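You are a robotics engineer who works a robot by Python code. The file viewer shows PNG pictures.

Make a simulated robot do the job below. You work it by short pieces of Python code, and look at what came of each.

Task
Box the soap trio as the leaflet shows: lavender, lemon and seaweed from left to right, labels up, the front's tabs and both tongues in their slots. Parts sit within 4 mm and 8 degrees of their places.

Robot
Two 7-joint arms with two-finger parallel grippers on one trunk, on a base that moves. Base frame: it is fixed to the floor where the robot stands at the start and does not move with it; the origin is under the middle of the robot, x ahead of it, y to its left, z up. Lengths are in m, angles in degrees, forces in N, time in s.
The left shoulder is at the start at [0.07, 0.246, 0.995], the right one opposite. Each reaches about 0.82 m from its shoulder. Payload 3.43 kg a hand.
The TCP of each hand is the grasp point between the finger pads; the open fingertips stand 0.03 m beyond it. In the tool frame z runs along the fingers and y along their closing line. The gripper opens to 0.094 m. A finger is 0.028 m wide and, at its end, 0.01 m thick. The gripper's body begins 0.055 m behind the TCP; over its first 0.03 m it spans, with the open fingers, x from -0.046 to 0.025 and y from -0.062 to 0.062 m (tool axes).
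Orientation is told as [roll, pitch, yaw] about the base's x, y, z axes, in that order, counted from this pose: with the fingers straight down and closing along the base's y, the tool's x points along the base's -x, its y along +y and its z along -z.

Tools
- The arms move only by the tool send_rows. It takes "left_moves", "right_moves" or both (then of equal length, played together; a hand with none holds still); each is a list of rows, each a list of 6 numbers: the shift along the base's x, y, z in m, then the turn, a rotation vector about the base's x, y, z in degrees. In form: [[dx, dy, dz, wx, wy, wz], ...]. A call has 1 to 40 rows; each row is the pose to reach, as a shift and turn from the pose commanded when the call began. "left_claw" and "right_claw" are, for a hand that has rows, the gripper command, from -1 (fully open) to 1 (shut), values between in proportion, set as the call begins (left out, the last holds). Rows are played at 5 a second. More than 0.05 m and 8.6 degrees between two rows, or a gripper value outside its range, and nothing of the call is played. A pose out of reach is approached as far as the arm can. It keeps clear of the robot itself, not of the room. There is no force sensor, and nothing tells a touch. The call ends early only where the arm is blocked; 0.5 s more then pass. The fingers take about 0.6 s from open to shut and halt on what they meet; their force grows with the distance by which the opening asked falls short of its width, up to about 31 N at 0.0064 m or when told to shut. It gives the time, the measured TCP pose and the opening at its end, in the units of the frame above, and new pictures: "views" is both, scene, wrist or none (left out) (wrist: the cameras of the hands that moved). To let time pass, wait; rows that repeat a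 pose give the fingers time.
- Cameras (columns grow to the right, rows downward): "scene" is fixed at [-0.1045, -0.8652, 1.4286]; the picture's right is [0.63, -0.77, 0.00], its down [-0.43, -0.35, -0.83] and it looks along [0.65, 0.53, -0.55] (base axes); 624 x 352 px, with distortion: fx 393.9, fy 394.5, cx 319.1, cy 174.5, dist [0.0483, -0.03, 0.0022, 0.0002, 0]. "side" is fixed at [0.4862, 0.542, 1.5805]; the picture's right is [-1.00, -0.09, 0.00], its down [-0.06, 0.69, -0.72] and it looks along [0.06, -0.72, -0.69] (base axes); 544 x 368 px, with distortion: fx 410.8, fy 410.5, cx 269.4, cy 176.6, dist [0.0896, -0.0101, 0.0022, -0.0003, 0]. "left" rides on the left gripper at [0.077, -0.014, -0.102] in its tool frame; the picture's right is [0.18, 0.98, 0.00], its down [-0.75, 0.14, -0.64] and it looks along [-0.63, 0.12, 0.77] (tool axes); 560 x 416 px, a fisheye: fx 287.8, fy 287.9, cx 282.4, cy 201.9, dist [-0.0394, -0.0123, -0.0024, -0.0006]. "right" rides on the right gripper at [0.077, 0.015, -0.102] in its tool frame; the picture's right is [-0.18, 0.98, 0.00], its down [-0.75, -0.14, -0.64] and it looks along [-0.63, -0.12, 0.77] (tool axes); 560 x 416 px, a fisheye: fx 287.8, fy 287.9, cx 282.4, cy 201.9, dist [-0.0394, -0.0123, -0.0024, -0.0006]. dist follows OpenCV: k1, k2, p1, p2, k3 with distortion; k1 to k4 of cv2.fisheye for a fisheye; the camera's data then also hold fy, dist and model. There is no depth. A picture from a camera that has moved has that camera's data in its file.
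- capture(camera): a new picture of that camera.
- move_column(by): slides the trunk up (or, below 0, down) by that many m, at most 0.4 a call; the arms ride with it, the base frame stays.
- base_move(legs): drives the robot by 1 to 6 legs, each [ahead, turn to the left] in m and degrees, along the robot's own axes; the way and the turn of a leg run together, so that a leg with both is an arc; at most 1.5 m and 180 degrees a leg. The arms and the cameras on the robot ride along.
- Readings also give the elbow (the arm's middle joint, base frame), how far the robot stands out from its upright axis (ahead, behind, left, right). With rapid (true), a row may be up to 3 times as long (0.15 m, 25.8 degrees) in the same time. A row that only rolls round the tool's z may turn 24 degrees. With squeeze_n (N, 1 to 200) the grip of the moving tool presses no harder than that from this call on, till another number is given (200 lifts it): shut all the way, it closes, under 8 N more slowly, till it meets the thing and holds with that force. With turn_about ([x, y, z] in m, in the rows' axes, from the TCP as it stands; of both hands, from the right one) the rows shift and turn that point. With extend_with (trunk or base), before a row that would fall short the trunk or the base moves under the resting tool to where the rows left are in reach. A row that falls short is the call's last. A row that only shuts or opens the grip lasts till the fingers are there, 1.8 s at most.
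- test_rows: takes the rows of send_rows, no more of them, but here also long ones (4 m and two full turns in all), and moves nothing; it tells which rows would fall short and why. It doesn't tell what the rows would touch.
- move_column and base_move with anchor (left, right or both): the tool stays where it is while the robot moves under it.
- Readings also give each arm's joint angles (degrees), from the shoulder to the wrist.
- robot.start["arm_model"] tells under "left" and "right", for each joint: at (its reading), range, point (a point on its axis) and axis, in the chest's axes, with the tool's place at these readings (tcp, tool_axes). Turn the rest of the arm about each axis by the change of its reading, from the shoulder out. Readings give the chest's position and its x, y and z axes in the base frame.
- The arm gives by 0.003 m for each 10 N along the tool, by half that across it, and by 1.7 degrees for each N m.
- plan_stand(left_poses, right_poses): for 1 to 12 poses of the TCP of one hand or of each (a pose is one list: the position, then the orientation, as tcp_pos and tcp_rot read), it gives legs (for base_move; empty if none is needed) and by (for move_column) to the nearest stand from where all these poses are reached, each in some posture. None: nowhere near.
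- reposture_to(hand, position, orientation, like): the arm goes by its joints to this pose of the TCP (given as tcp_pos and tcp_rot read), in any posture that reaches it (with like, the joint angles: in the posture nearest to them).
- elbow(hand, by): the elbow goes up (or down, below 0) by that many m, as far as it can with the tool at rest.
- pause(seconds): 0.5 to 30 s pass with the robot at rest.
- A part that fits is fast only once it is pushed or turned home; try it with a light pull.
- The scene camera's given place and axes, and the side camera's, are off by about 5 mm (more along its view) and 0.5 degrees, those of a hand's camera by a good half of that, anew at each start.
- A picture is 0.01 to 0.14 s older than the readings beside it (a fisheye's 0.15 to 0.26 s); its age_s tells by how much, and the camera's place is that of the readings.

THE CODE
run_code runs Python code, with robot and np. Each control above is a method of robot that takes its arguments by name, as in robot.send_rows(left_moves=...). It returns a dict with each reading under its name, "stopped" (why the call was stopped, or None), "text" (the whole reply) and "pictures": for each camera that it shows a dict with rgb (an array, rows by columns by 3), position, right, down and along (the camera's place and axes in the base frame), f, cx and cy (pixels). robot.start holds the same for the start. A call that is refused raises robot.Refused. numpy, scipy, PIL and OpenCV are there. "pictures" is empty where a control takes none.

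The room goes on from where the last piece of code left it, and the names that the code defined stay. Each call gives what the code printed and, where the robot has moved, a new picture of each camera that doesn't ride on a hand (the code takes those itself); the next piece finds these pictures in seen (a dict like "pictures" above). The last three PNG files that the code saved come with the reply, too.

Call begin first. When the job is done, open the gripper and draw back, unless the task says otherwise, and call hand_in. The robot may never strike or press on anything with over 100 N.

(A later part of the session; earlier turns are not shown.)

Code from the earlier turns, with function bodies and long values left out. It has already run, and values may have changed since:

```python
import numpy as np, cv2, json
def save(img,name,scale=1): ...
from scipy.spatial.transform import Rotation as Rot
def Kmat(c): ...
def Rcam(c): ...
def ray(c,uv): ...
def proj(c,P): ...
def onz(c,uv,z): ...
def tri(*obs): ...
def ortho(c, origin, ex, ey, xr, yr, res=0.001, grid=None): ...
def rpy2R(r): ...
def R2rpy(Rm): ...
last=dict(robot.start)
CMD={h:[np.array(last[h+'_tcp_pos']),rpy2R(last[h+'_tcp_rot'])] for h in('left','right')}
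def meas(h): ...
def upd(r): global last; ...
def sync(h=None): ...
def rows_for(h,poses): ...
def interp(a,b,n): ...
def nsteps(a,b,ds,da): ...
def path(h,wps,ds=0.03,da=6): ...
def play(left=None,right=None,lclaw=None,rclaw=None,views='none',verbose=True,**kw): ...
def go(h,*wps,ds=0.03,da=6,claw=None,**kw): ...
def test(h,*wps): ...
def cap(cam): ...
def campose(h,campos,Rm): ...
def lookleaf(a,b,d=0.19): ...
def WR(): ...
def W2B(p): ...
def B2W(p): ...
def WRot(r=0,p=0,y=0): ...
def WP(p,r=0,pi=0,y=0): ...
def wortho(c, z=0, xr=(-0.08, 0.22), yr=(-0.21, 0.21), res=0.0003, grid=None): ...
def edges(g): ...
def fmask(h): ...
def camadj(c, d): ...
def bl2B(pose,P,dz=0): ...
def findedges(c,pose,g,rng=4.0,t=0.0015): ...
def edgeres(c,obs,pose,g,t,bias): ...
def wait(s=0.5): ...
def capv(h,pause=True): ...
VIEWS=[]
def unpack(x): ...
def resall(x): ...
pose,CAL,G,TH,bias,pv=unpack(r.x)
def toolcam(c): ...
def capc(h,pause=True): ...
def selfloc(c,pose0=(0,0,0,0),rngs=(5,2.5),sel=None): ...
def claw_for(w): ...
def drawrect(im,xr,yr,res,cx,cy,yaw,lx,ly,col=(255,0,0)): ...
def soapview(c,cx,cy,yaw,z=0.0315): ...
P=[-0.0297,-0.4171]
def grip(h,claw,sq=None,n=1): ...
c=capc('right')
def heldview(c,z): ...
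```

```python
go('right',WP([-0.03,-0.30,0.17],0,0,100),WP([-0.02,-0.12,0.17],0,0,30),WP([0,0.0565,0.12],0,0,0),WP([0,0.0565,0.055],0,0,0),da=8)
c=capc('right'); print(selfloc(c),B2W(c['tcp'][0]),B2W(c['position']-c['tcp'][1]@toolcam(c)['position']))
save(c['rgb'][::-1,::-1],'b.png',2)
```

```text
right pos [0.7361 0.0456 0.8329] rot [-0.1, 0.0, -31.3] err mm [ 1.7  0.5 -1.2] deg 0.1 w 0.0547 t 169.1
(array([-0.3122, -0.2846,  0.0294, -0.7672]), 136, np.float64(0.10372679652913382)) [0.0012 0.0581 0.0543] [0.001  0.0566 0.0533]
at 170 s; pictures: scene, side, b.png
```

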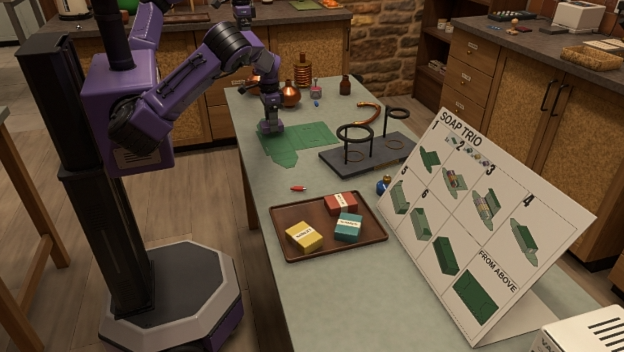

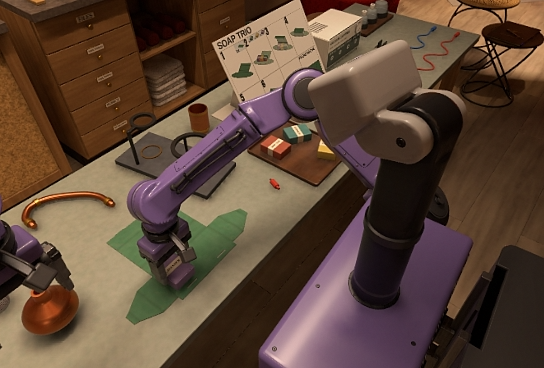

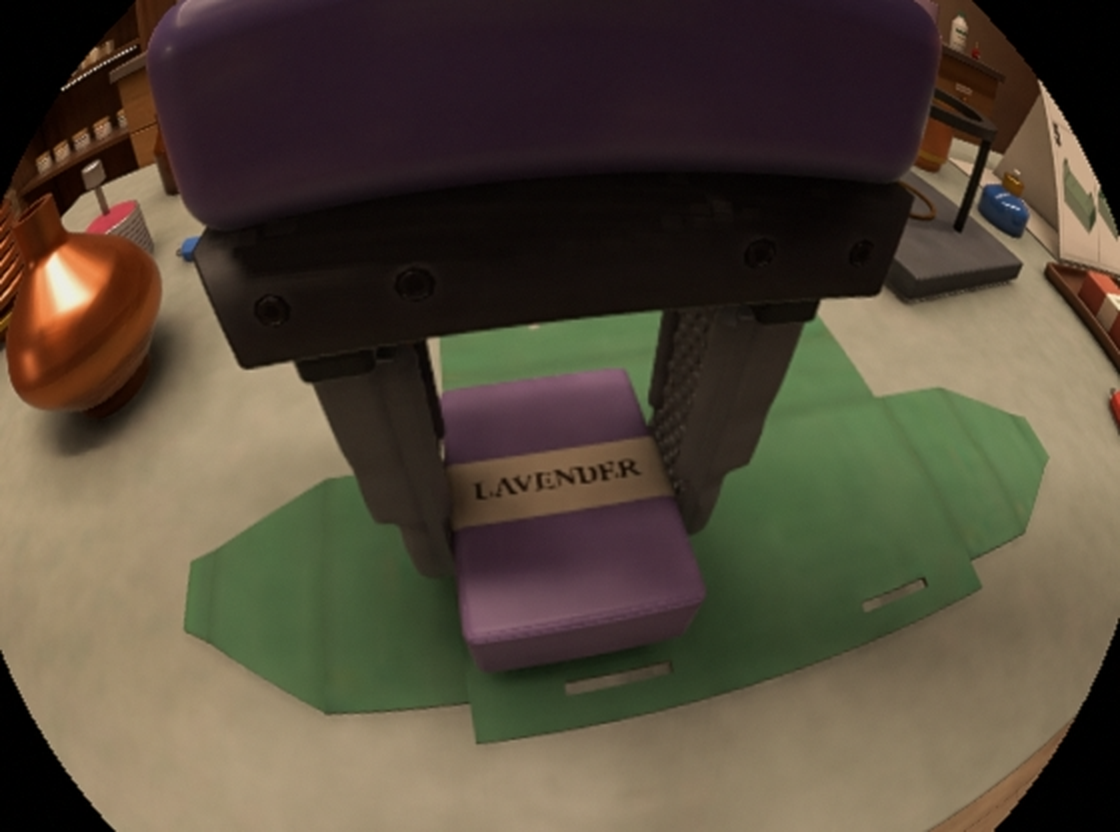

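```python
def tcpvis(c,**kw):
    ps,n,e=selfloc(c,**kw); p=B2W(c['position']-c['tcp'][1]@toolcam(c)['position'])*1e3
    return p-ps[[0,1,3]],ps[2],n,round(e,2)
P=[-0.0012,0.0557]
for z in (0.048,0.046,0.045,0.044):
    go('right',WP(P+[z]),verbose=False); c=capc('right'); print(z,tcpvis(c))
grip('right',claw_for(0.07)); 
go('right',WP(P+[0.07]),ds=0.01); go('right',WP(P+[0.11]))
c=capc('right'); print(tcpvis(c)); save(soapview(c,0,0.0565,0,0.029),'a.png')
Pl=[-0.0577,-0.5104]
go('right',WP([-0.03,-0.05,0.16]),WP(Pl+[0.16],0,0,21.3),WP(Pl+[0.08],0,0,21.3),claw=claw_for(0.088))
c=capc('right'); save(soapview(c,*Pl,-68.7),'b.png')
```

```text
0.048 (array([-0.4217, 56.26  , 47.7957]), np.float64(-0.14189504810654585), 133, np.float64(0.08))
0.046 (array([-0.7575, 56.1153, 45.5779]), np.float64(-0.0609155238023613), 130, np.float64(0.08))
0.045 (array([-0.4677, 55.6801, 44.1782]), np.float64(-0.06638667508390654), 128, np.float64(0.08))
0.044 (array([-1.1205, 55.612 , 43.6646]), np.float64(-0.09919683361891964), 126, np.float64(0.09))
right pos [0.7329 0.0456 0.823 ] rot [0.0, 0.0, -31.8] err mm [-0.   0.6 -0.1] deg 0.4 w 0.0697 t 174.2
right pos [0.7334 0.0451 0.8492] rot [0.0, 0.0, -31.8] err mm [0.5 0.1 0.1] deg 0.4 w 0.0697 t 175.4
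right pos [0.7326 0.0462 0.8897] rot [0.1, 0.0, -31.8] err mm [-0.3  1.2  0.6] deg 0.4 w 0.0697 t 176.3
(array([ -1.4366,  56.4175, 110.134 ]), np.float64(-0.0700450422498837), 175, np.float64(0.08))
right pos [ 0.3937 -0.4096  0.858 ] rot [-0.1, 0.2, -10.2] err mm [ 3.7 -0.6 -1.1] deg 0.3 w 0.0875 t 182.1
at 183 s; pictures: scene, side, a.png, b.png
```

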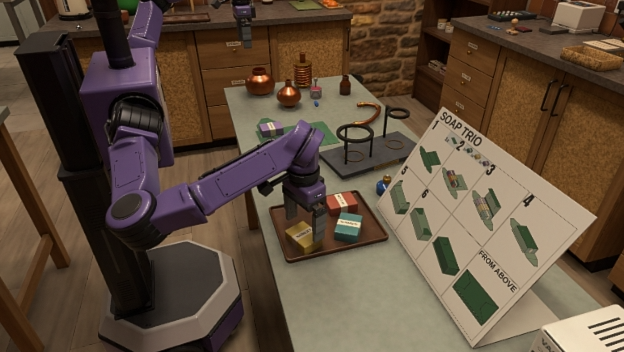

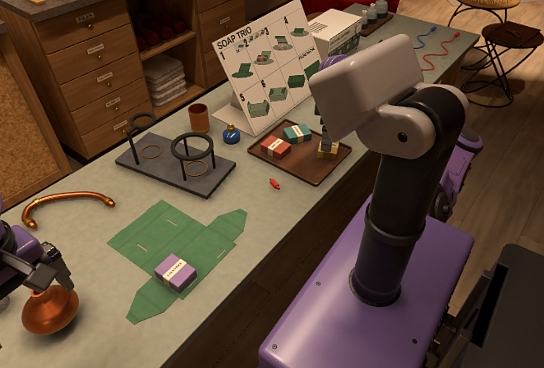

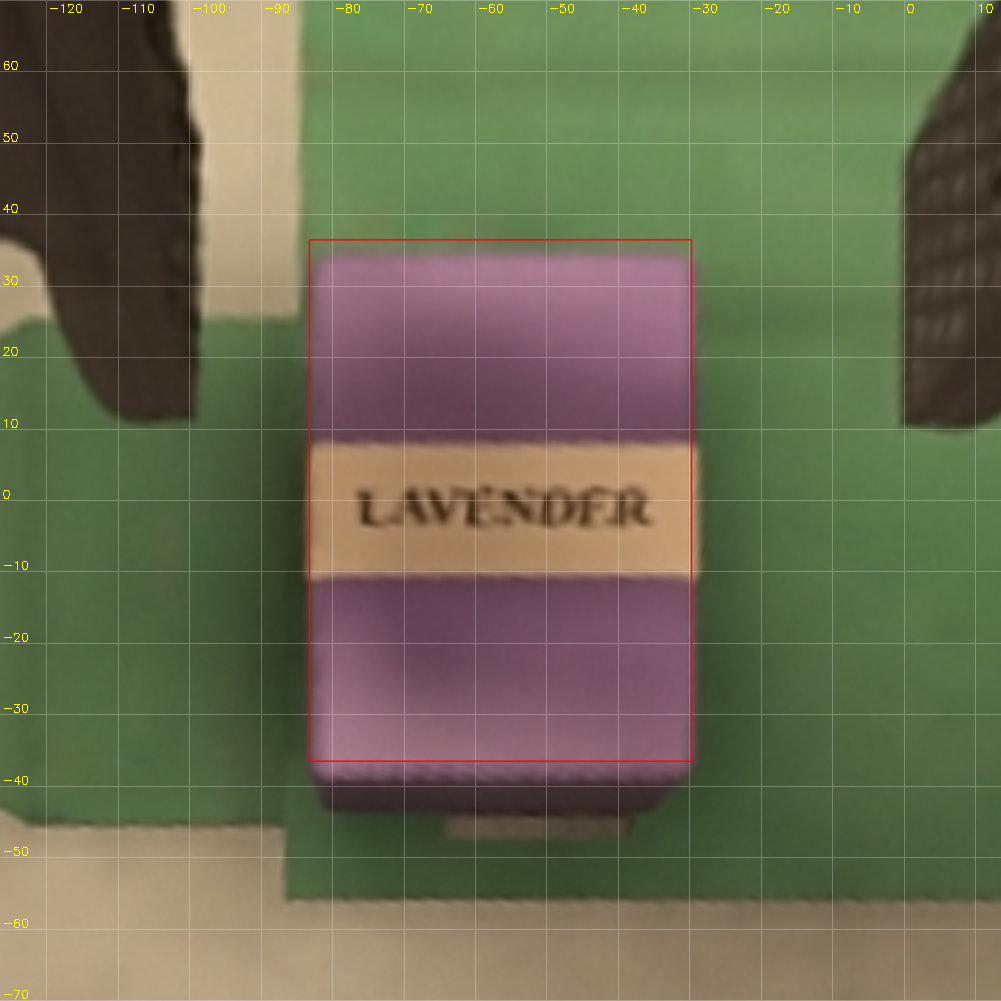

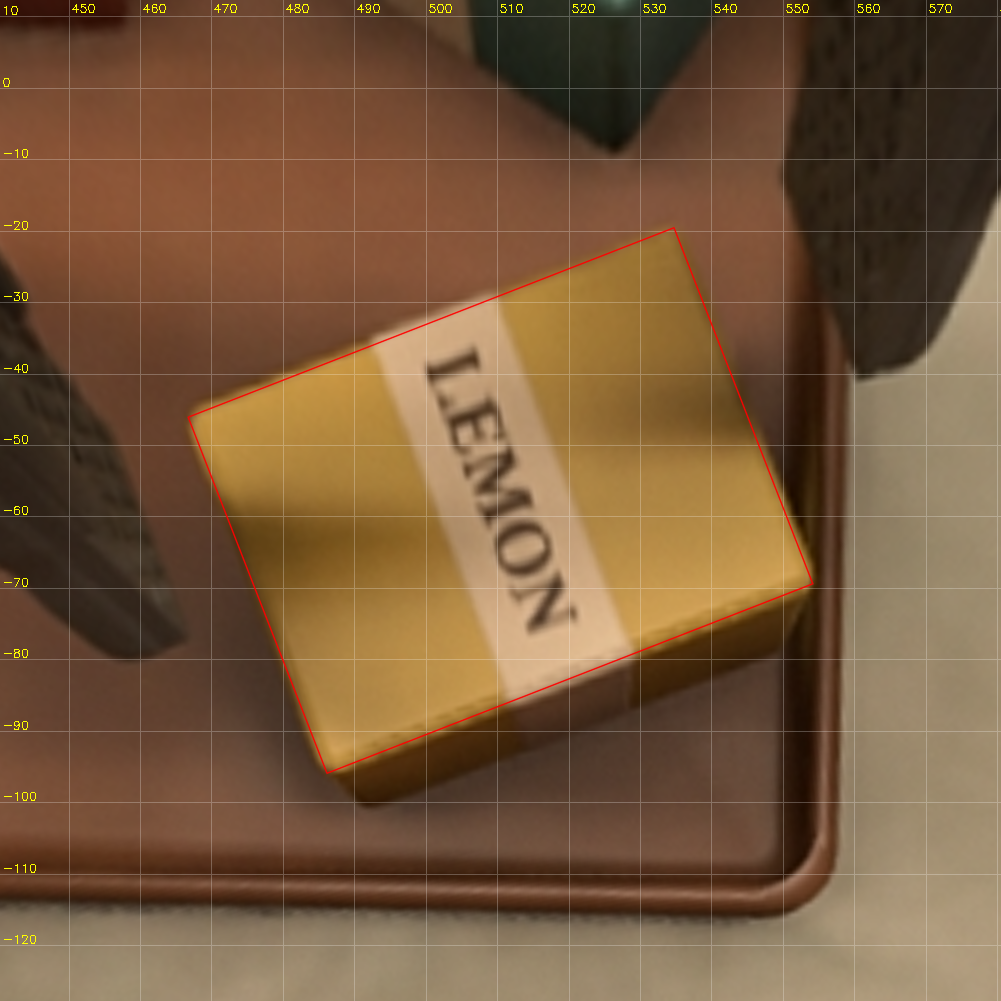

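```python
def tcp_c(c):
    ct=toolcam(c); Rm=Rcam(c).T@Rcam(ct)
    return c['position']-Rm@ct['position'],Rm
def anchor(c):
    p,Rm=tcp_c(c); h=c['hand']; d=p-c['cmd'][0]; CMD[h][0]=CMD[h][0]+d; c['cmd'][0]=p.copy(); print('anchor shift',d*1e3)
anchor(c)
Pl=[-0.0574,-0.5101]
go('right',WP(Pl+[0.07],0,0,21.3),WP(Pl+[0.047],0,0,21.3),ds=0.01)
grip('right',1,15); wait(0.5); print(last['right_width'])
go('right',WP(Pl+[0.06],0,0,21.3),ds=0.007); go('right',WP(Pl+[0.17],0,0,21.3))
go('right',WP([-0.03,-0.25,0.17],0,0,60),WP([0,-0.004,0.12],0,0,90),WP([0,-0.004,0.08],0,0,90))
c=capc('right'); print(tcpvis(c))
save(heldview(c,0.047-0.0315),'a.png'); save(c['rgb'][::-1,::-1],'b.png',2)
```

```text
anchor shift [ 2.641  -1.5769 -1.884 ]
right pos [ 0.3897 -0.4074  0.8271] rot [-0.1, 0.2, -10.2] err mm [-0.8  1.5  1. ] deg 0.3 w 0.0875 t 183.9
right pos [ 0.3897 -0.4075  0.8269] rot [-0.2, 0.2, -10.2] err mm [-0.8  1.4  0.8] deg 0.3 w 0.0746 t 185.0
0.0746
right pos [ 0.3875 -0.4071  0.8386] rot [0.0, 0.2, -10.4] err mm [-3.   1.8 -0.5] deg 0.4 w 0.0746 t 186.4
right pos [ 0.3894 -0.408   0.9524] rot [0.0, 0.2, -10.4] err mm [-1.1  0.9  3.3] deg 0.4 w 0.0746 t 187.7
right pos [ 0.701  -0.0041  0.8605] rot [0.1, 0.0, 58.5] err mm [-1.9  2.5  1.4] deg 0.2 w 0.0746 t 192.2
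(array([-2.3066, -2.8544, 81.457 ]), np.float64(0.039325539313614995), 119, np.float64(0.11))
at 193 s; pictures: scene, side, a.png, b.png
```

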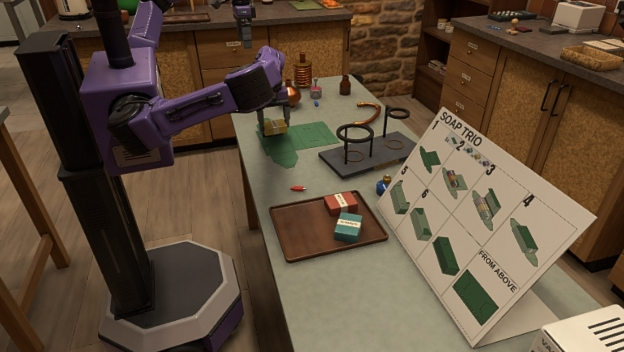

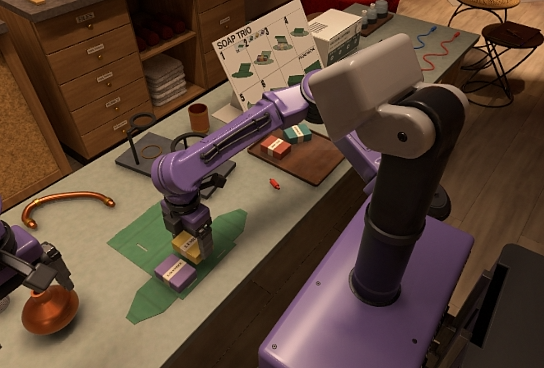

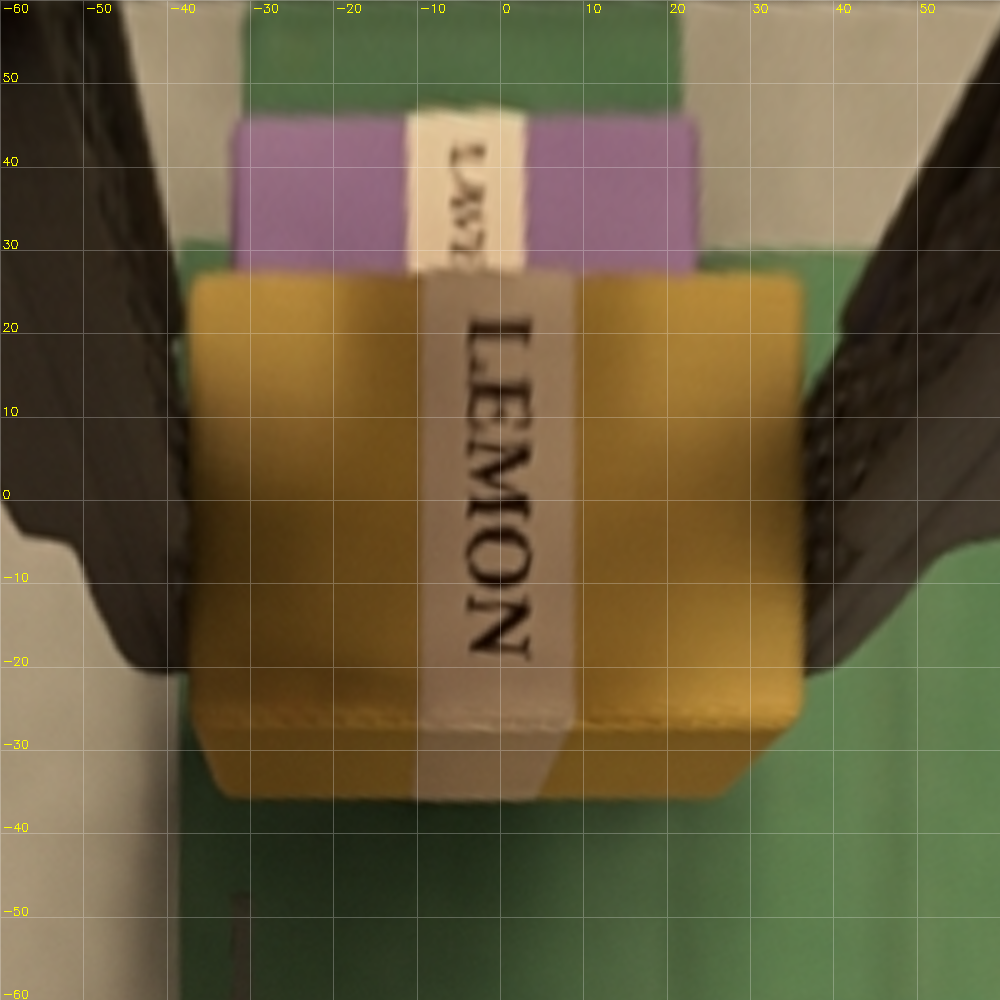

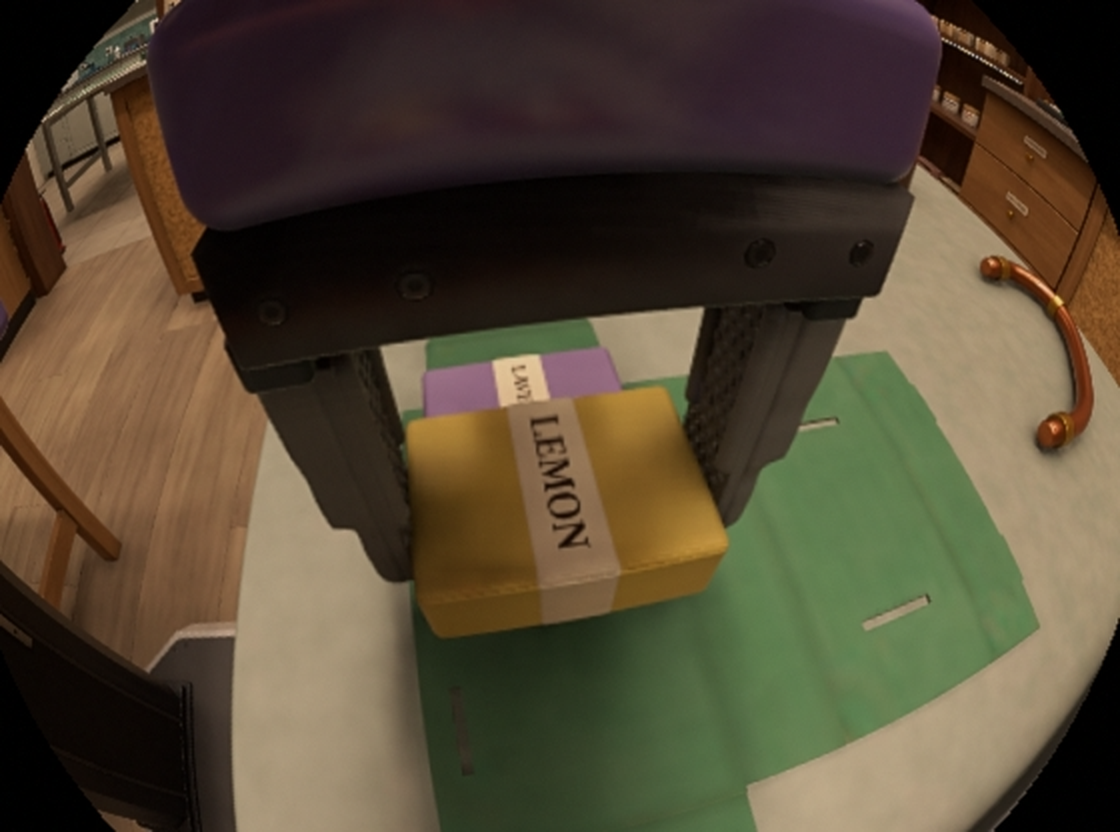

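```python
def anchorv(c,**kw):
    p,a,n,e=tcpvis(c,**kw); h=c['hand']; d=W2B(p/1e3)-c['cmd'][0]; CMD[h][0]=CMD[h][0]+d; c['cmd'][0]=c['cmd'][0]+d; print('vis',p,'shift',d@WR()*1e3,n,e)
anchorv(c)
go('right',WP([-0.0003,-0.003,0.05],0,0,90),ds=0.01)
c=capc('right'); anchorv(c)
go('right',WP([-0.0003,-0.0005,0.048],0,0,90),WP([-0.0003,-0.0005,0.0445],0,0,90),ds=0.002)
c=capc('right'); print(tcpvis(c))
grip('right',claw_for(0.088)); 
go('right',WP([0,0,0.07],0,0,90),ds=0.01); go('right',WP([0,-0.0,0.12],0,0,90))
c=capc('right'); print(tcpvis(c)); save(wortho(c,0.029,(-0.06,0.06),(-0.1,0.1),0.00016,0.01),'a.png')
Ps=[0.0534,-0.5115]
print(last['right_joint angles'])
go('right',WP([-0.03,-0.1,0.17],0,0,90),WP([0.0,-0.45,0.17],0,0,145.2),WP([0.03,-0.5115,0.12],0,0,145.2),claw=claw_for(0.088))
print(last['right_joint angles'])
c=capc('right'); save(soapview(c,*Ps,55.2),'b.png')
```

```text
vis [-2.3066 -2.8544 81.457 ] shift [-2.3066  1.1456  1.457 ] 119 0.11
right pos [ 0.7022 -0.0054  0.8289] rot [0.1, 0.0, 58.4] err mm [-1.   0.2 -0.2] deg 0.3 w 0.0746 t 193.9
vis [-0.8701 -3.9144 49.7251] shift [-0.5701 -0.9144 -0.2749] 111 0.11
right pos [ 0.7034 -0.0035  0.8242] rot [0.0, 0.1, 58.4] err mm [-1.1 -0.   0.6] deg 0.3 w 0.0746 t 195.4
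(array([-0.2083, -0.6828, 44.5105]), np.float64(-0.13622188934203344), 99, np.float64(0.1))
right pos [ 0.7036 -0.0033  0.824 ] rot [0.0, 0.1, 58.4] err mm [-0.9  0.2  0.4] deg 0.3 w 0.0888 t 196.5
right pos [ 0.7045 -0.0027  0.8489] rot [0.0, 0.0, 58.4] err mm [-0.5  0.5 -0.2] deg 0.2 w 0.0888 t 197.6
right pos [ 0.7047 -0.0024  0.8991] rot [-0.1, 0.0, 58.4] err mm [-0.3  0.8 -0. ] deg 0.3 w 0.0888 t 198.7
(array([  0.3886,   0.4968, 118.5747]), np.float64(0.024414950964973547), 164, np.float64(0.15))
[115.6, 22.1, 76.3, 98.3, -36.0, -100.6, 14.2]
right pos [ 0.4634 -0.4558  0.8993] rot [-0.1, 0.2, 113.5] err mm [-1.  -0.2  0.2] deg 0.4 w 0.0888 t 203.8
[111.7, 80.2, 79.2, 84.5, -43.2, -125.5, -95.7]
at 204 s; pictures: scene, side, a.png, b.png
```

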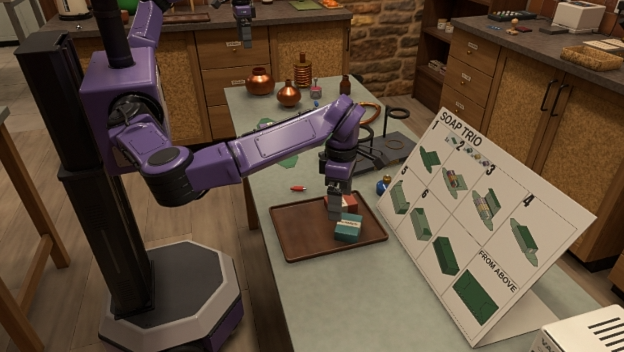

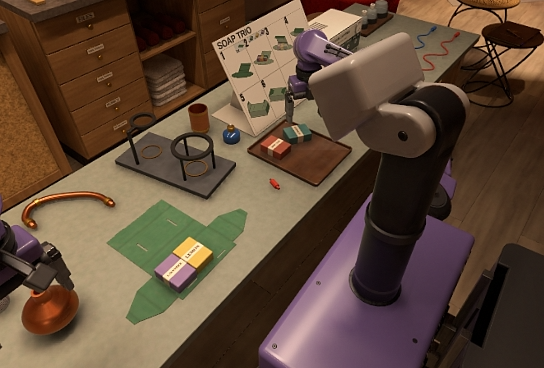

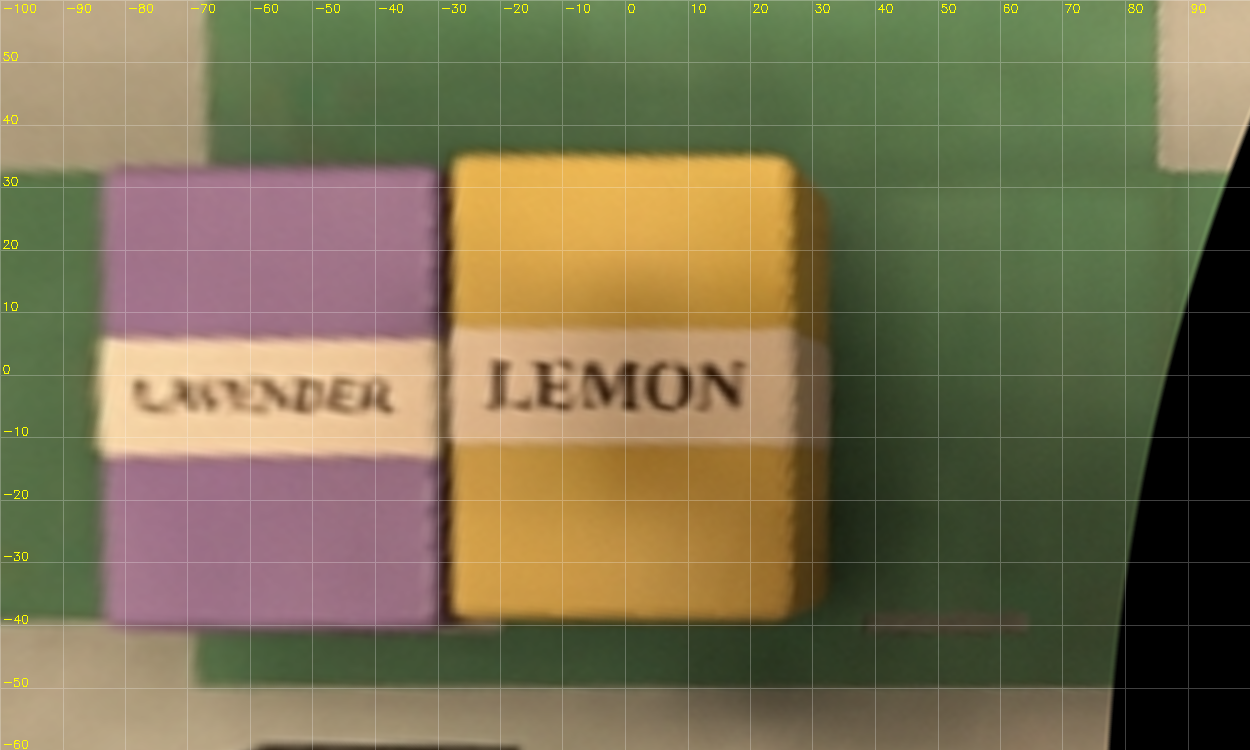

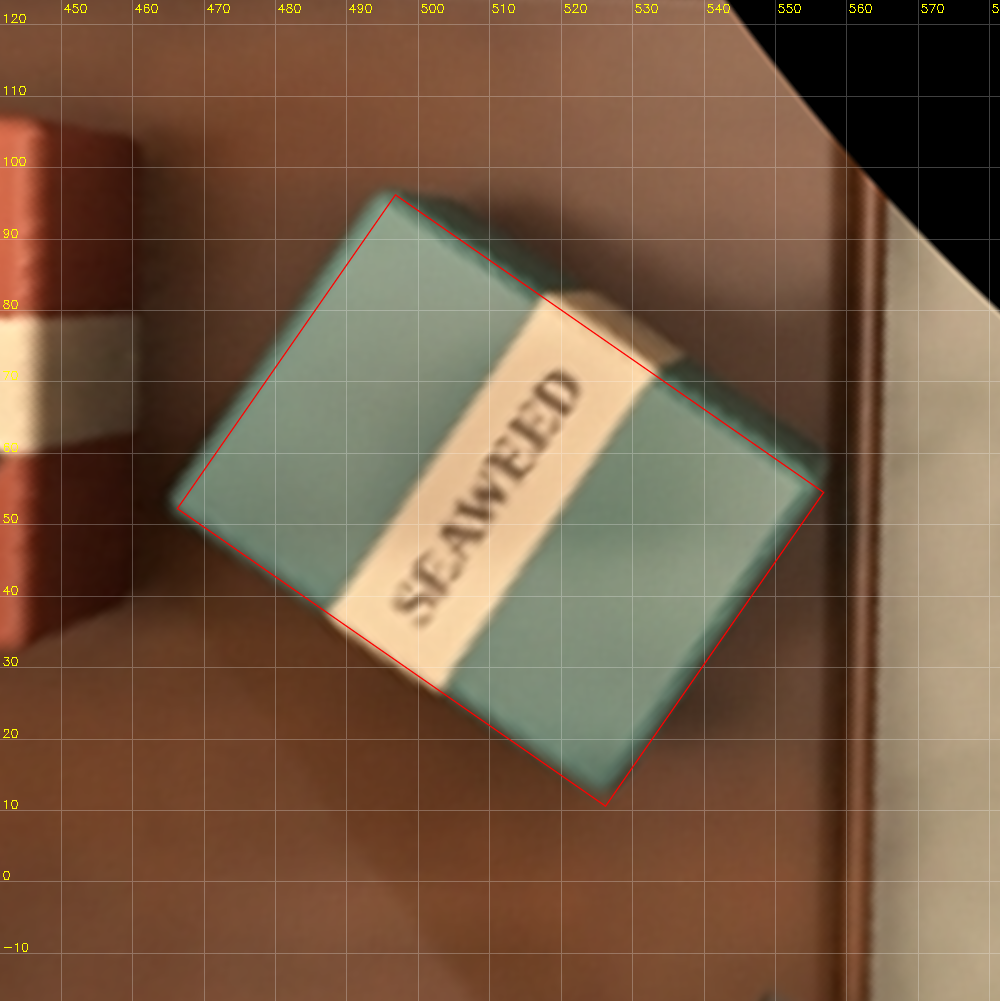

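```python
anchor(c)
Ps=[0.0539,-0.5104]
go('right',WP(Ps+[0.08],0,0,145.2),WP(Ps+[0.047],0,0,145.2),ds=0.012)
grip('right',1,15); wait(0.5); print(last['right_width'])
go('right',WP(Ps+[0.06],0,0,145.2),ds=0.007); go('right',WP([0.03,-0.5,0.12],0,0,145.2),WP([0.0,-0.45,0.17],0,0,145.2))
go('right',WP([-0.03,-0.25,0.17],0,0,110),WP([0,-0.061,0.14],0,0,90),WP([0,-0.061,0.08],0,0,90))
c=capc('right'); anchorv(c)
save(heldview(c,0.047-0.0315),'a.png'); save(c['rgb'][::-1,::-1],'b.png',2)
```

```text
anchor shift [1.2476 0.2829 0.8187]
right pos [ 0.4839 -0.4684  0.8248] rot [-0.1, 0.2, 113.7] err mm [-1.4 -1.3 -1.3] deg 0.3 w 0.0888 t 206.1
right pos [ 0.4842 -0.4685  0.8247] rot [-0.1, 0.2, 113.7] err mm [-1.1 -1.4 -1.4] deg 0.3 w 0.0748 t 207.1
0.0748
right pos [ 0.4839 -0.4681  0.8391] rot [-0.1, 0.2, 113.7] err mm [-1.4 -1.  -0. ] deg 0.3 w 0.0748 t 208.5
right pos [ 0.4688 -0.3871  0.9462] rot [-0.1, 0.0, 113.7] err mm [-1.9  0.3 -2.9] deg 0.2 w 0.0748 t 210.3
right pos [ 0.6717 -0.0539  0.8596] rot [-0.1, 0.0, 58.3] err mm [-1.5  1.4  0.5] deg 0.3 w 0.0748 t 214.2
vis [ -0.9625 -60.5057  79.8335] shift [-0.9625  0.4943 -0.1665] 103 0.08
at 215 s; pictures: scene, side, a.png, b.png
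```

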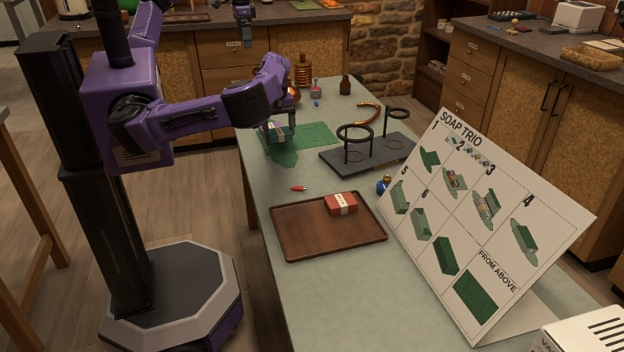

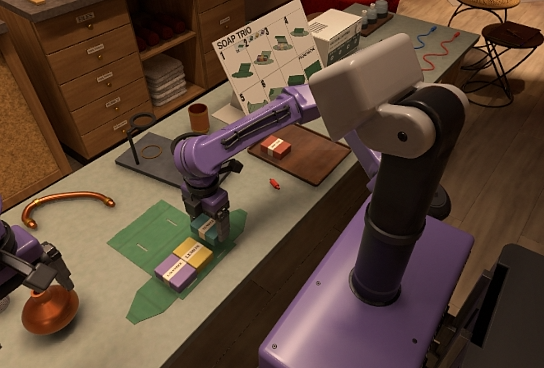

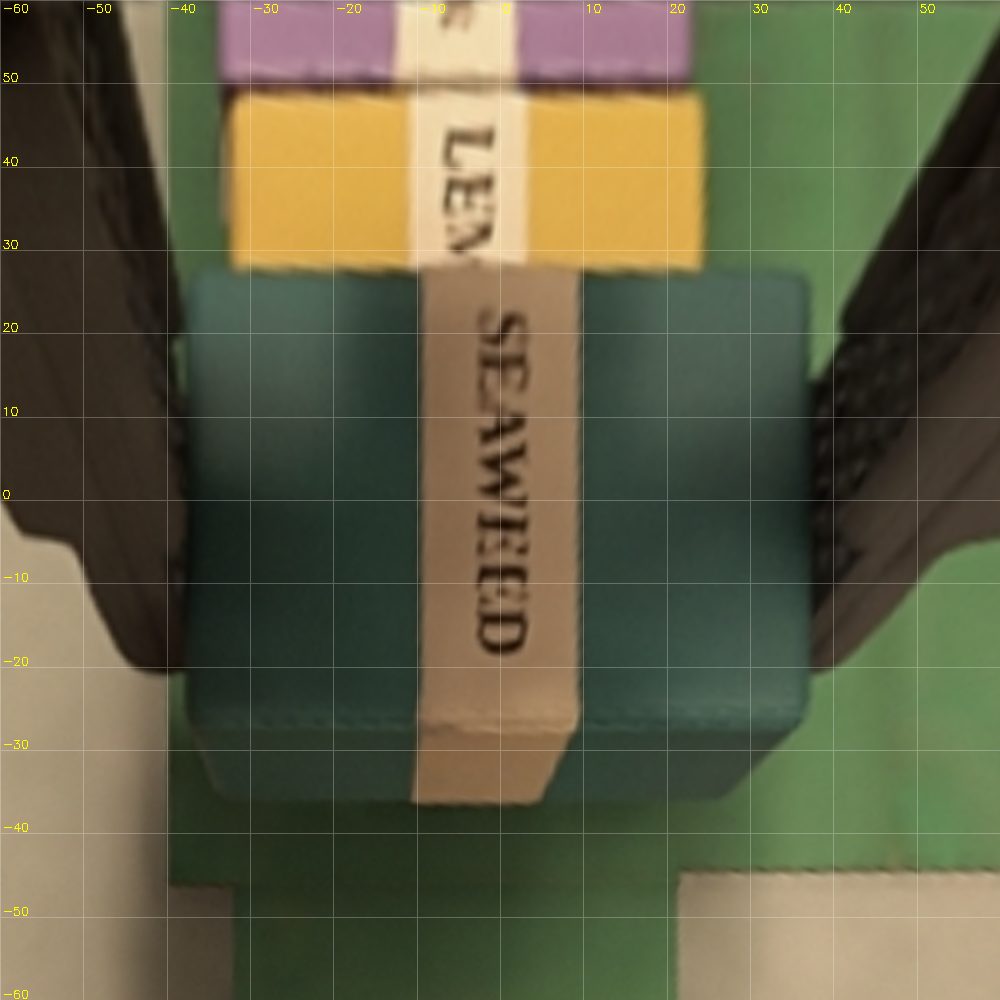

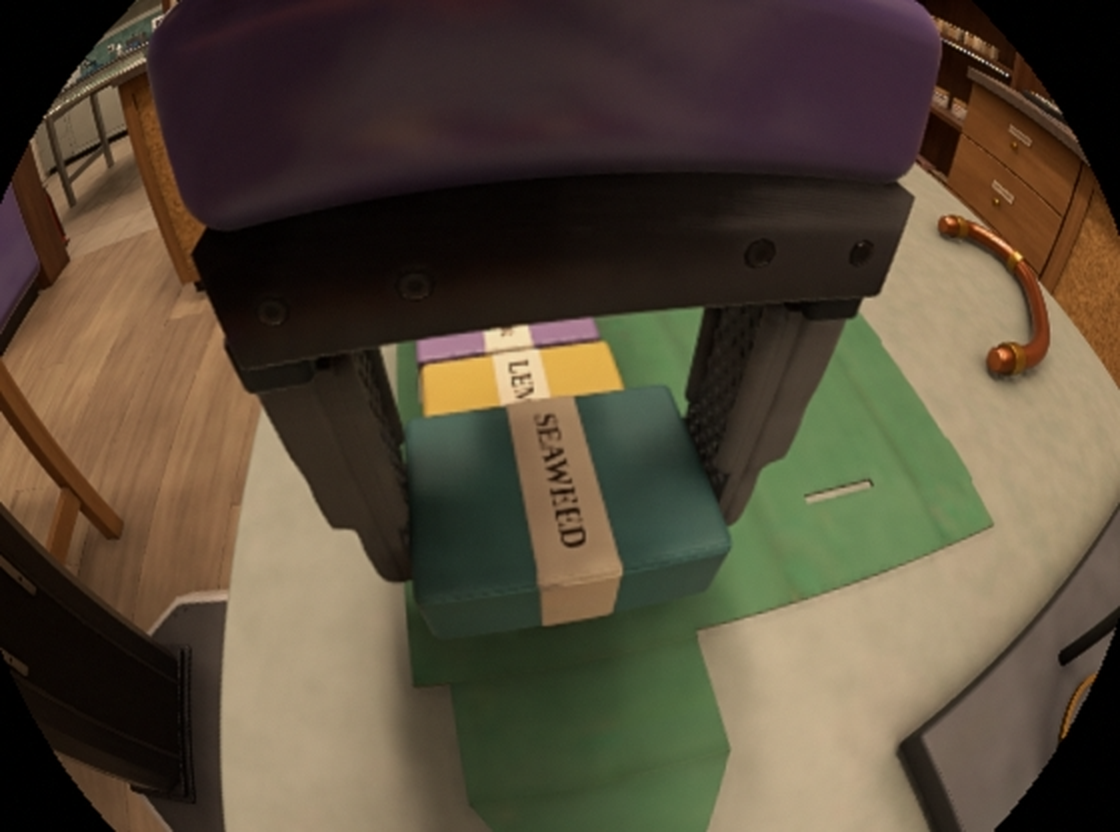

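```python
go('right',WP([0,-0.060,0.05],0,0,90),ds=0.01)
c=capc('right'); anchorv(c)
go('right',WP([0,-0.057,0.047],0,0,90),WP([0,-0.057,0.0435],0,0,90),ds=0.002)
c=capc('right'); print(tcpvis(c))
grip('right',claw_for(0.088)); 
go('right',WP([0,-0.057,0.075],0,0,90),ds=0.01)
go('right',WP([0,0.056,0.075],0,0,90),WP([0,0.056,0.047],0,0,90),ds=0.015)
c=capc('right'); anchorv(c)
go('right',WP([0.0,0.056,0.046],0,0,90))
grip('right',1,8); wait(0.5); print(last['right_width'])
grip('right',claw_for(0.088),15)
go('right',WP([0,0.056,0.075],0,0,90),ds=0.01)
def relocate(c,**kw):
    # move the camera so that the blank sits at its nominal place
    ps,n,e=selfloc(c,**kw); c2=dict(c)
    Q=Rot.from_euler('z',-ps[2],degrees=True).as_matrix()
    c2['position']=W2B((B2W(c['position'])-ps[[0,1,3]]/1e3)@Q.T)
    for k in('right','down','along'): c2[k]=Q@c[k]
    print('reloc',ps,n,round(e,2)); return c2
go('right',WP([0.02,-0.015,0.15],0,0,0),claw=-1)
c=relocate(capc('right')); im=wortho(c,0.029,(-0.06,0.06),(-0.1,0.1),0.00016,0.01)
for y in(-0.0565,0,0.0565): drawrect(im,(-0.06,0.06),(-0.1,0.1),0.00016,0,y,0,0.075,0.055)
save(im,'a.png')
```

```text
right pos [ 0.6744 -0.0572  0.8291] rot [-0.1, 0.0, 58.3] err mm [ 0.7 -2.8 -0. ] deg 0.3 w 0.0748 t 215.8
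vis [  1.3163 -62.      49.3151] shift [ 1.3163 -2.     -0.6849] 88 0.1
right pos [ 0.6742 -0.0507  0.8226] rot [-0.1, 0.0, 58.3] err mm [-1.1  1.2 -0. ] deg 0.3 w 0.0748 t 217.6
(array([  0.0436, -56.639 ,  43.0855]), np.float64(-0.1848667116884899), 90, np.float64(0.09))
right pos [ 0.6744 -0.0506  0.8227] rot [-0.1, 0.0, 58.3] err mm [-0.9  1.3  0.1] deg 0.3 w 0.0885 t 218.4
right pos [ 0.6748 -0.0497  0.8525] rot [-0.1, -0.1, 58.3] err mm [-0.5  2.2 -1.6] deg 0.4 w 0.0885 t 219.7
right pos [0.7335 0.0469 0.8257] rot [-0.1, 0.0, 58.3] err mm [-0.6  2.3 -0.4] deg 0.3 w 0.0885 t 222.2
vis [-0.7806 56.332  47.153 ] shift [-0.7806  0.332   0.153 ] 105 0.12
right pos [0.7335 0.046  0.8249] rot [-0.1, 0.0, 58.3] err mm [-0.6  1.4 -0.2] deg 0.3 w 0.0885 t 223.3
right pos [0.7336 0.0459 0.8245] rot [-0.1, 0.0, 58.3] err mm [-0.5  1.3 -0.6] deg 0.3 w 0.0744 t 224.6
0.0743
right pos [0.7339 0.046  0.8244] rot [0.0, 0.0, 58.5] err mm [-0.2  1.4 -0.7] deg 0.1 w 0.0878 t 225.7
right pos [0.7329 0.0449 0.8542] rot [-0.1, 0.1, 58.3] err mm [-1.2  0.3  0.1] deg 0.4 w 0.0878 t 226.9
right pos [ 0.7134 -0.0257  0.9297] rot [-0.2, -0.1, -31.7] err mm [-0.8  0.7  0.6] deg 0.4 w 0.0936 t 230.4
reloc [-0.0583  1.3468 -0.0244 -0.5962] 219 0.07
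at 231 s; pictures: scene, side, a.png
```

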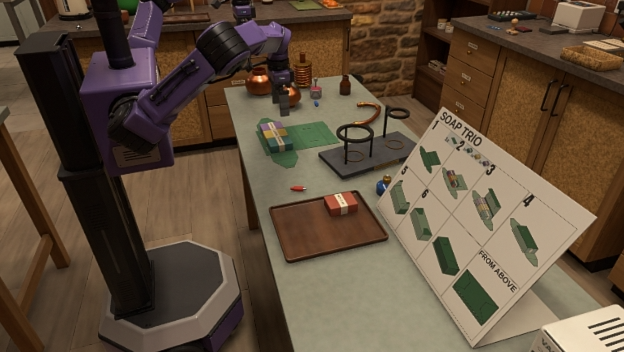

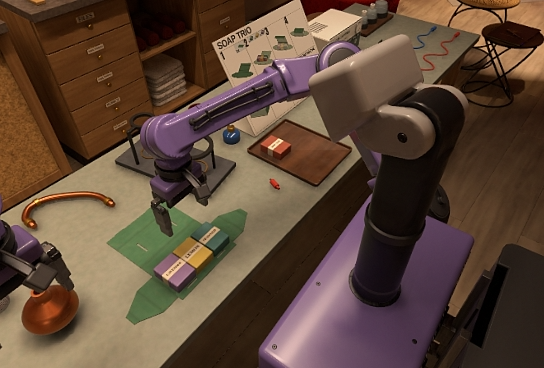

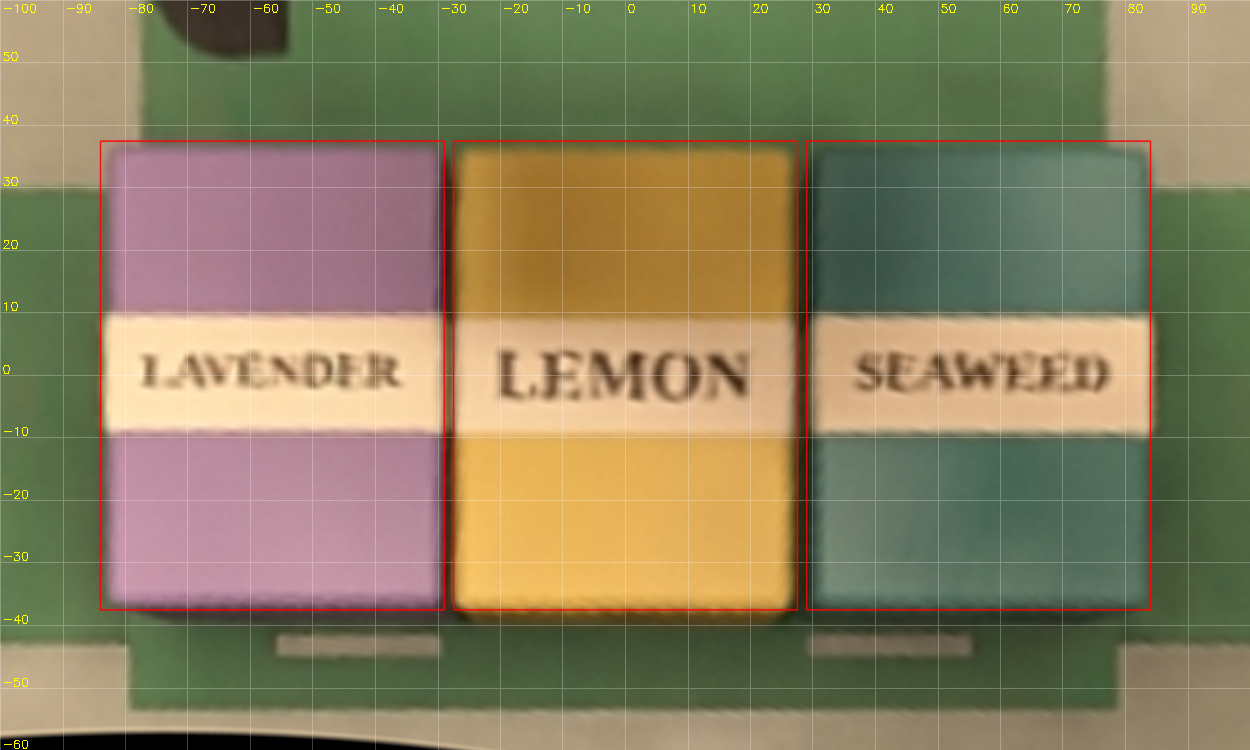

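```python
import matplotlib; matplotlib.use('Agg'); import matplotlib.pyplot as plt
fig,ax=plt.subplots(2,1,figsize=(16,10))
for i in (7,10,18,21):
    c=relocate(camadj(VIEWS[i],CAL[VIEWS[i]['hand']]))
    im=wortho(c,0.002,(-0.06,0.21),(-0.03,0.03),0.0002).astype(float)[...,1].mean(1); xs=np.arange(0.21,-0.06,-0.0002)[:len(im)]*1e3
    ax[0].plot(xs,im)
for i in (6,10,17,21):
    c=relocate(camadj(VIEWS[i],CAL[VIEWS[i]['hand']]))
    im=wortho(c,0.002,(-0.012,0.012),(-0.19,0.19),0.0002).astype(float)[...,1].mean(0); ys=np.arange(-0.19,0.19,0.0002)[:len(im)]*1e3
    ax[1].plot(abs(ys),im)
ax[0].set_xticks(range(-60,210,10)); ax[0].grid(); ax[0].set_ylim(70,150); ax[1].set_xlim(70,190); ax[1].set_xticks(range(70,190,5)); ax[1].grid(); ax[1].set_ylim(70,150)
plt.tight_layout(); plt.savefig('a.png',dpi=90)
test('right',WP([0.1,-0.04,0.1],0,0,90),WP([0.22,-0.04,0.1],0,0,90),WP([0.22,-0.04,0.03],0,0,90))
```

```text
Traceback (most recent call last):
  File "code28", line 2, in <module>
    import matplotlib; matplotlib.use('Agg'); import matplotlib.pyplot as plt
    ^^^^^^^^^^^^^^^^^
ModuleNotFoundError: No module named 'matplotlib'
at 231 s; pictures: none, as the robot has not moved
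```

```python
from scipy.ndimage import gaussian_filter1d as gf
def dips(xs,pr,guess):
    d=gf(pr,4)-gf(pr,25); out=[]
    for g in guess:
        m=abs(xs-g)<5; out.append(round(float(xs[m][np.argmin(d[m])]),1))
    return out
for i in (7,10,18,21):
    c=relocate(camadj(VIEWS[i],CAL[VIEWS[i]['hand']]))
    im=wortho(c,0.002,(-0.06,0.21),(-0.03,0.03),0.0002).astype(float)[...,1].mean(1); xs=np.arange(0.21,-0.06,-0.0002)[:len(im)]*1e3
    print(dips(xs,im,[41,80,162]))
for i in (6,10,17,21):
    c=relocate(camadj(VIEWS[i],CAL[VIEWS[i]['hand']]))
    im=wortho(c,0.002,(-0.012,0.012),(-0.19,0.19),0.0002).astype(float)[...,1].mean(0); ys=np.arange(-0.19,0.19,0.0002)[:len(im)]*1e3
    print(dips(ys,im,[-171,-130,-89,89,130,171]))
test('right',WP([0.1,-0.04,0.1],0,0,90),WP([0.22,-0.04,0.1],0,0,90),WP([0.22,-0.04,0.03],0,0,90))
c=relocate(camadj(VIEWS[21],CAL['right']))
save(wortho(c,0.0,(-0.14,0.36),(-0.4,0.4),0.0005,0.05),'a.png')
```

```text
reloc [ 0.548   0.0207 -0.0528  0.1026] 160 0.08
[41.2, 80.6, 161.6]
reloc [0.459  0.8268 0.0173 0.2101] 242 0.06
[41.0, 80.8, 161.6]
reloc [-0.8505 -0.1224 -0.0158 -0.5491] 160 0.07
[41.2, 80.4, 161.4]
reloc [ 0.1669 -1.125  -0.0163 -0.4533] 241 0.06
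[41.0, 80.6, 161.4]
reloc [-0.5135 -0.1916  0.0059 -0.1248] 157 0.07
[-172.0, -130.2, -88.2, 89.8, 130.4, 171.6]
reloc [0.459  0.8268 0.0173 0.2101] 242 0.06
[-172.2, -130.2, -88.0, 89.6, 130.4, 171.2]
reloc [-0.2077  0.2475  0.0651 -0.9475] 161 0.07
[-171.6, -130.0, -88.0, 89.8, 130.6, 171.8]
reloc [ 0.1669 -1.125  -0.0163 -0.4533] 241 0.06
[-172.0, -130.0, -88.0, 89.6, 130.2, 171.6]
right hand would fall short: row 7, 8 (row 7: the arm is stretched; short by 0.007 m and 0.0 degrees; no clear posture reaches the last pose from here; it does with the base 0.1 m ahead and 0.0 to the left; it does with the tool turned by [-8.0, -13.0, 0.0] degrees about the base axes; with extend_with the robot looks for a place from which the rows are in reach)
reloc [ 0.1669 -1.125  -0.0163 -0.4533] 241 0.06
at 231 s; pictures: scene, side, a.png
```

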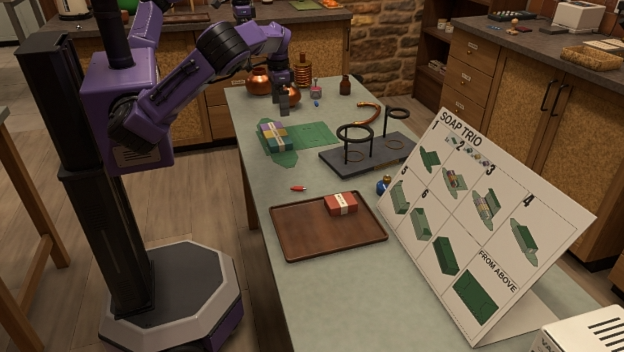

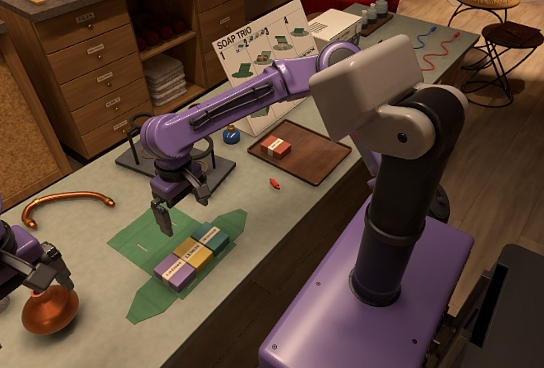

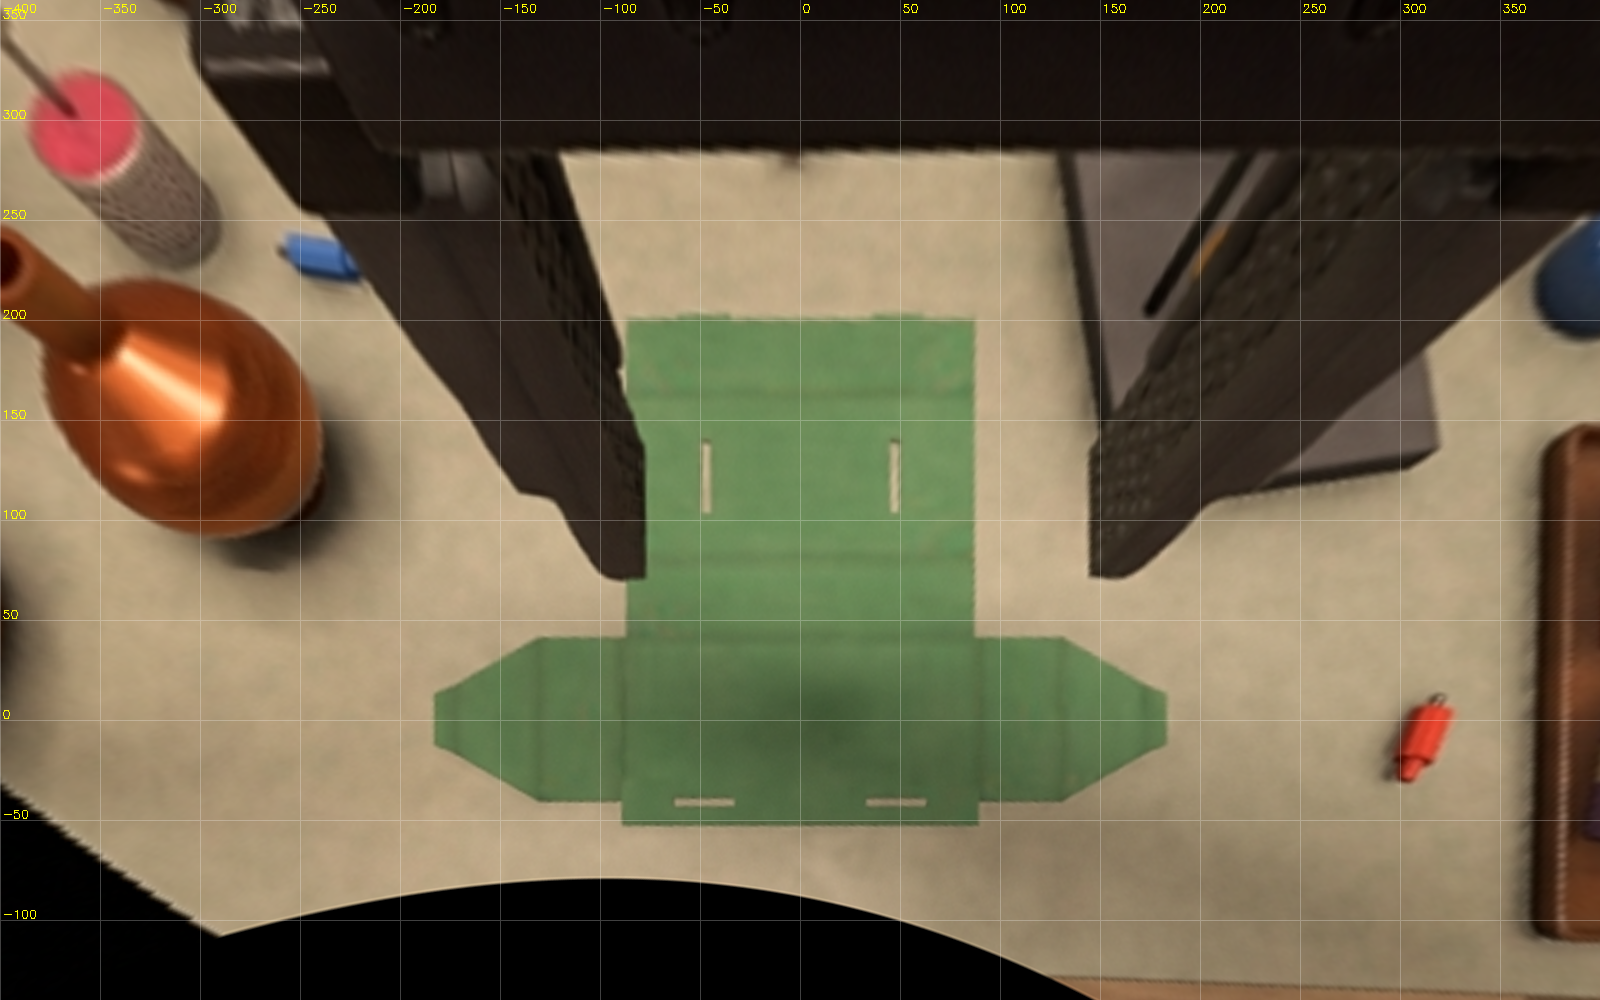

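```python
r=upd(robot.base_move(legs=[[0.07,0]])); print(r['text']); sync()
go('right',WP([0.12,0,0.15],0,0,45),WP([0.166,0,0.12],0,0,90),WP([0.166,0,0.05],0,0,90),claw=claw_for(0.082))
c=capc('right'); anchorv(c); print(last['right_joint angles'])
save(c['rgb'][::-1,::-1],'b.png',2)
```

```text
time: 232.7
left_tcp_pos: [0.904, 0.2291, 1.0543]
left_tcp_rot: [0.0, 0.0, -30.9]
left_width: 0.0942
left_joint angles: [156.9, 53.3, 49.0, 101.9, -8.7, -124.9, 81.4]
left_elbow: [0.7631, 0.526, 1.1651]
right_tcp_pos: [0.7758, -0.0632, 0.9288]
right_tcp_rot: [0.0, 0.1, -31.6]
right_width: 0.0936
right_joint angles: [132.8, 17.4, 59.3, 93.9, -22.4, -90.5, 87.9]
right_elbow: [0.4799, -0.2054, 1.1828]
trunk travel left (down, up): [-0.579, 0.261]
robot x, y, heading: [0.3872, 0.2069, -30.4]
stands out: [0.529, 0.272, 0.544, 0.382]
chest position: [0.3872, 0.2063, 0.9993]
chest axes: [[0.8617, -0.5074, -0.0007], [0.5074, 0.8617, -0.0001], [0.0007, -0.0002, 1.0]]
right pos [ 0.846  -0.089   0.8275] rot [0.1, 0.0, 58.5] err mm [-0.7  0.6 -1.6] deg 0.2 w 0.0818 t 237.1
vis [166.4566  -1.0911  49.0017] shift [ 0.4566 -1.0911 -0.9983] 95 0.13
[101.7, 15.0, 76.8, 76.3, -45.6, -100.0, 1.0]
at 238 s; pictures: scene, side, b.png
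```

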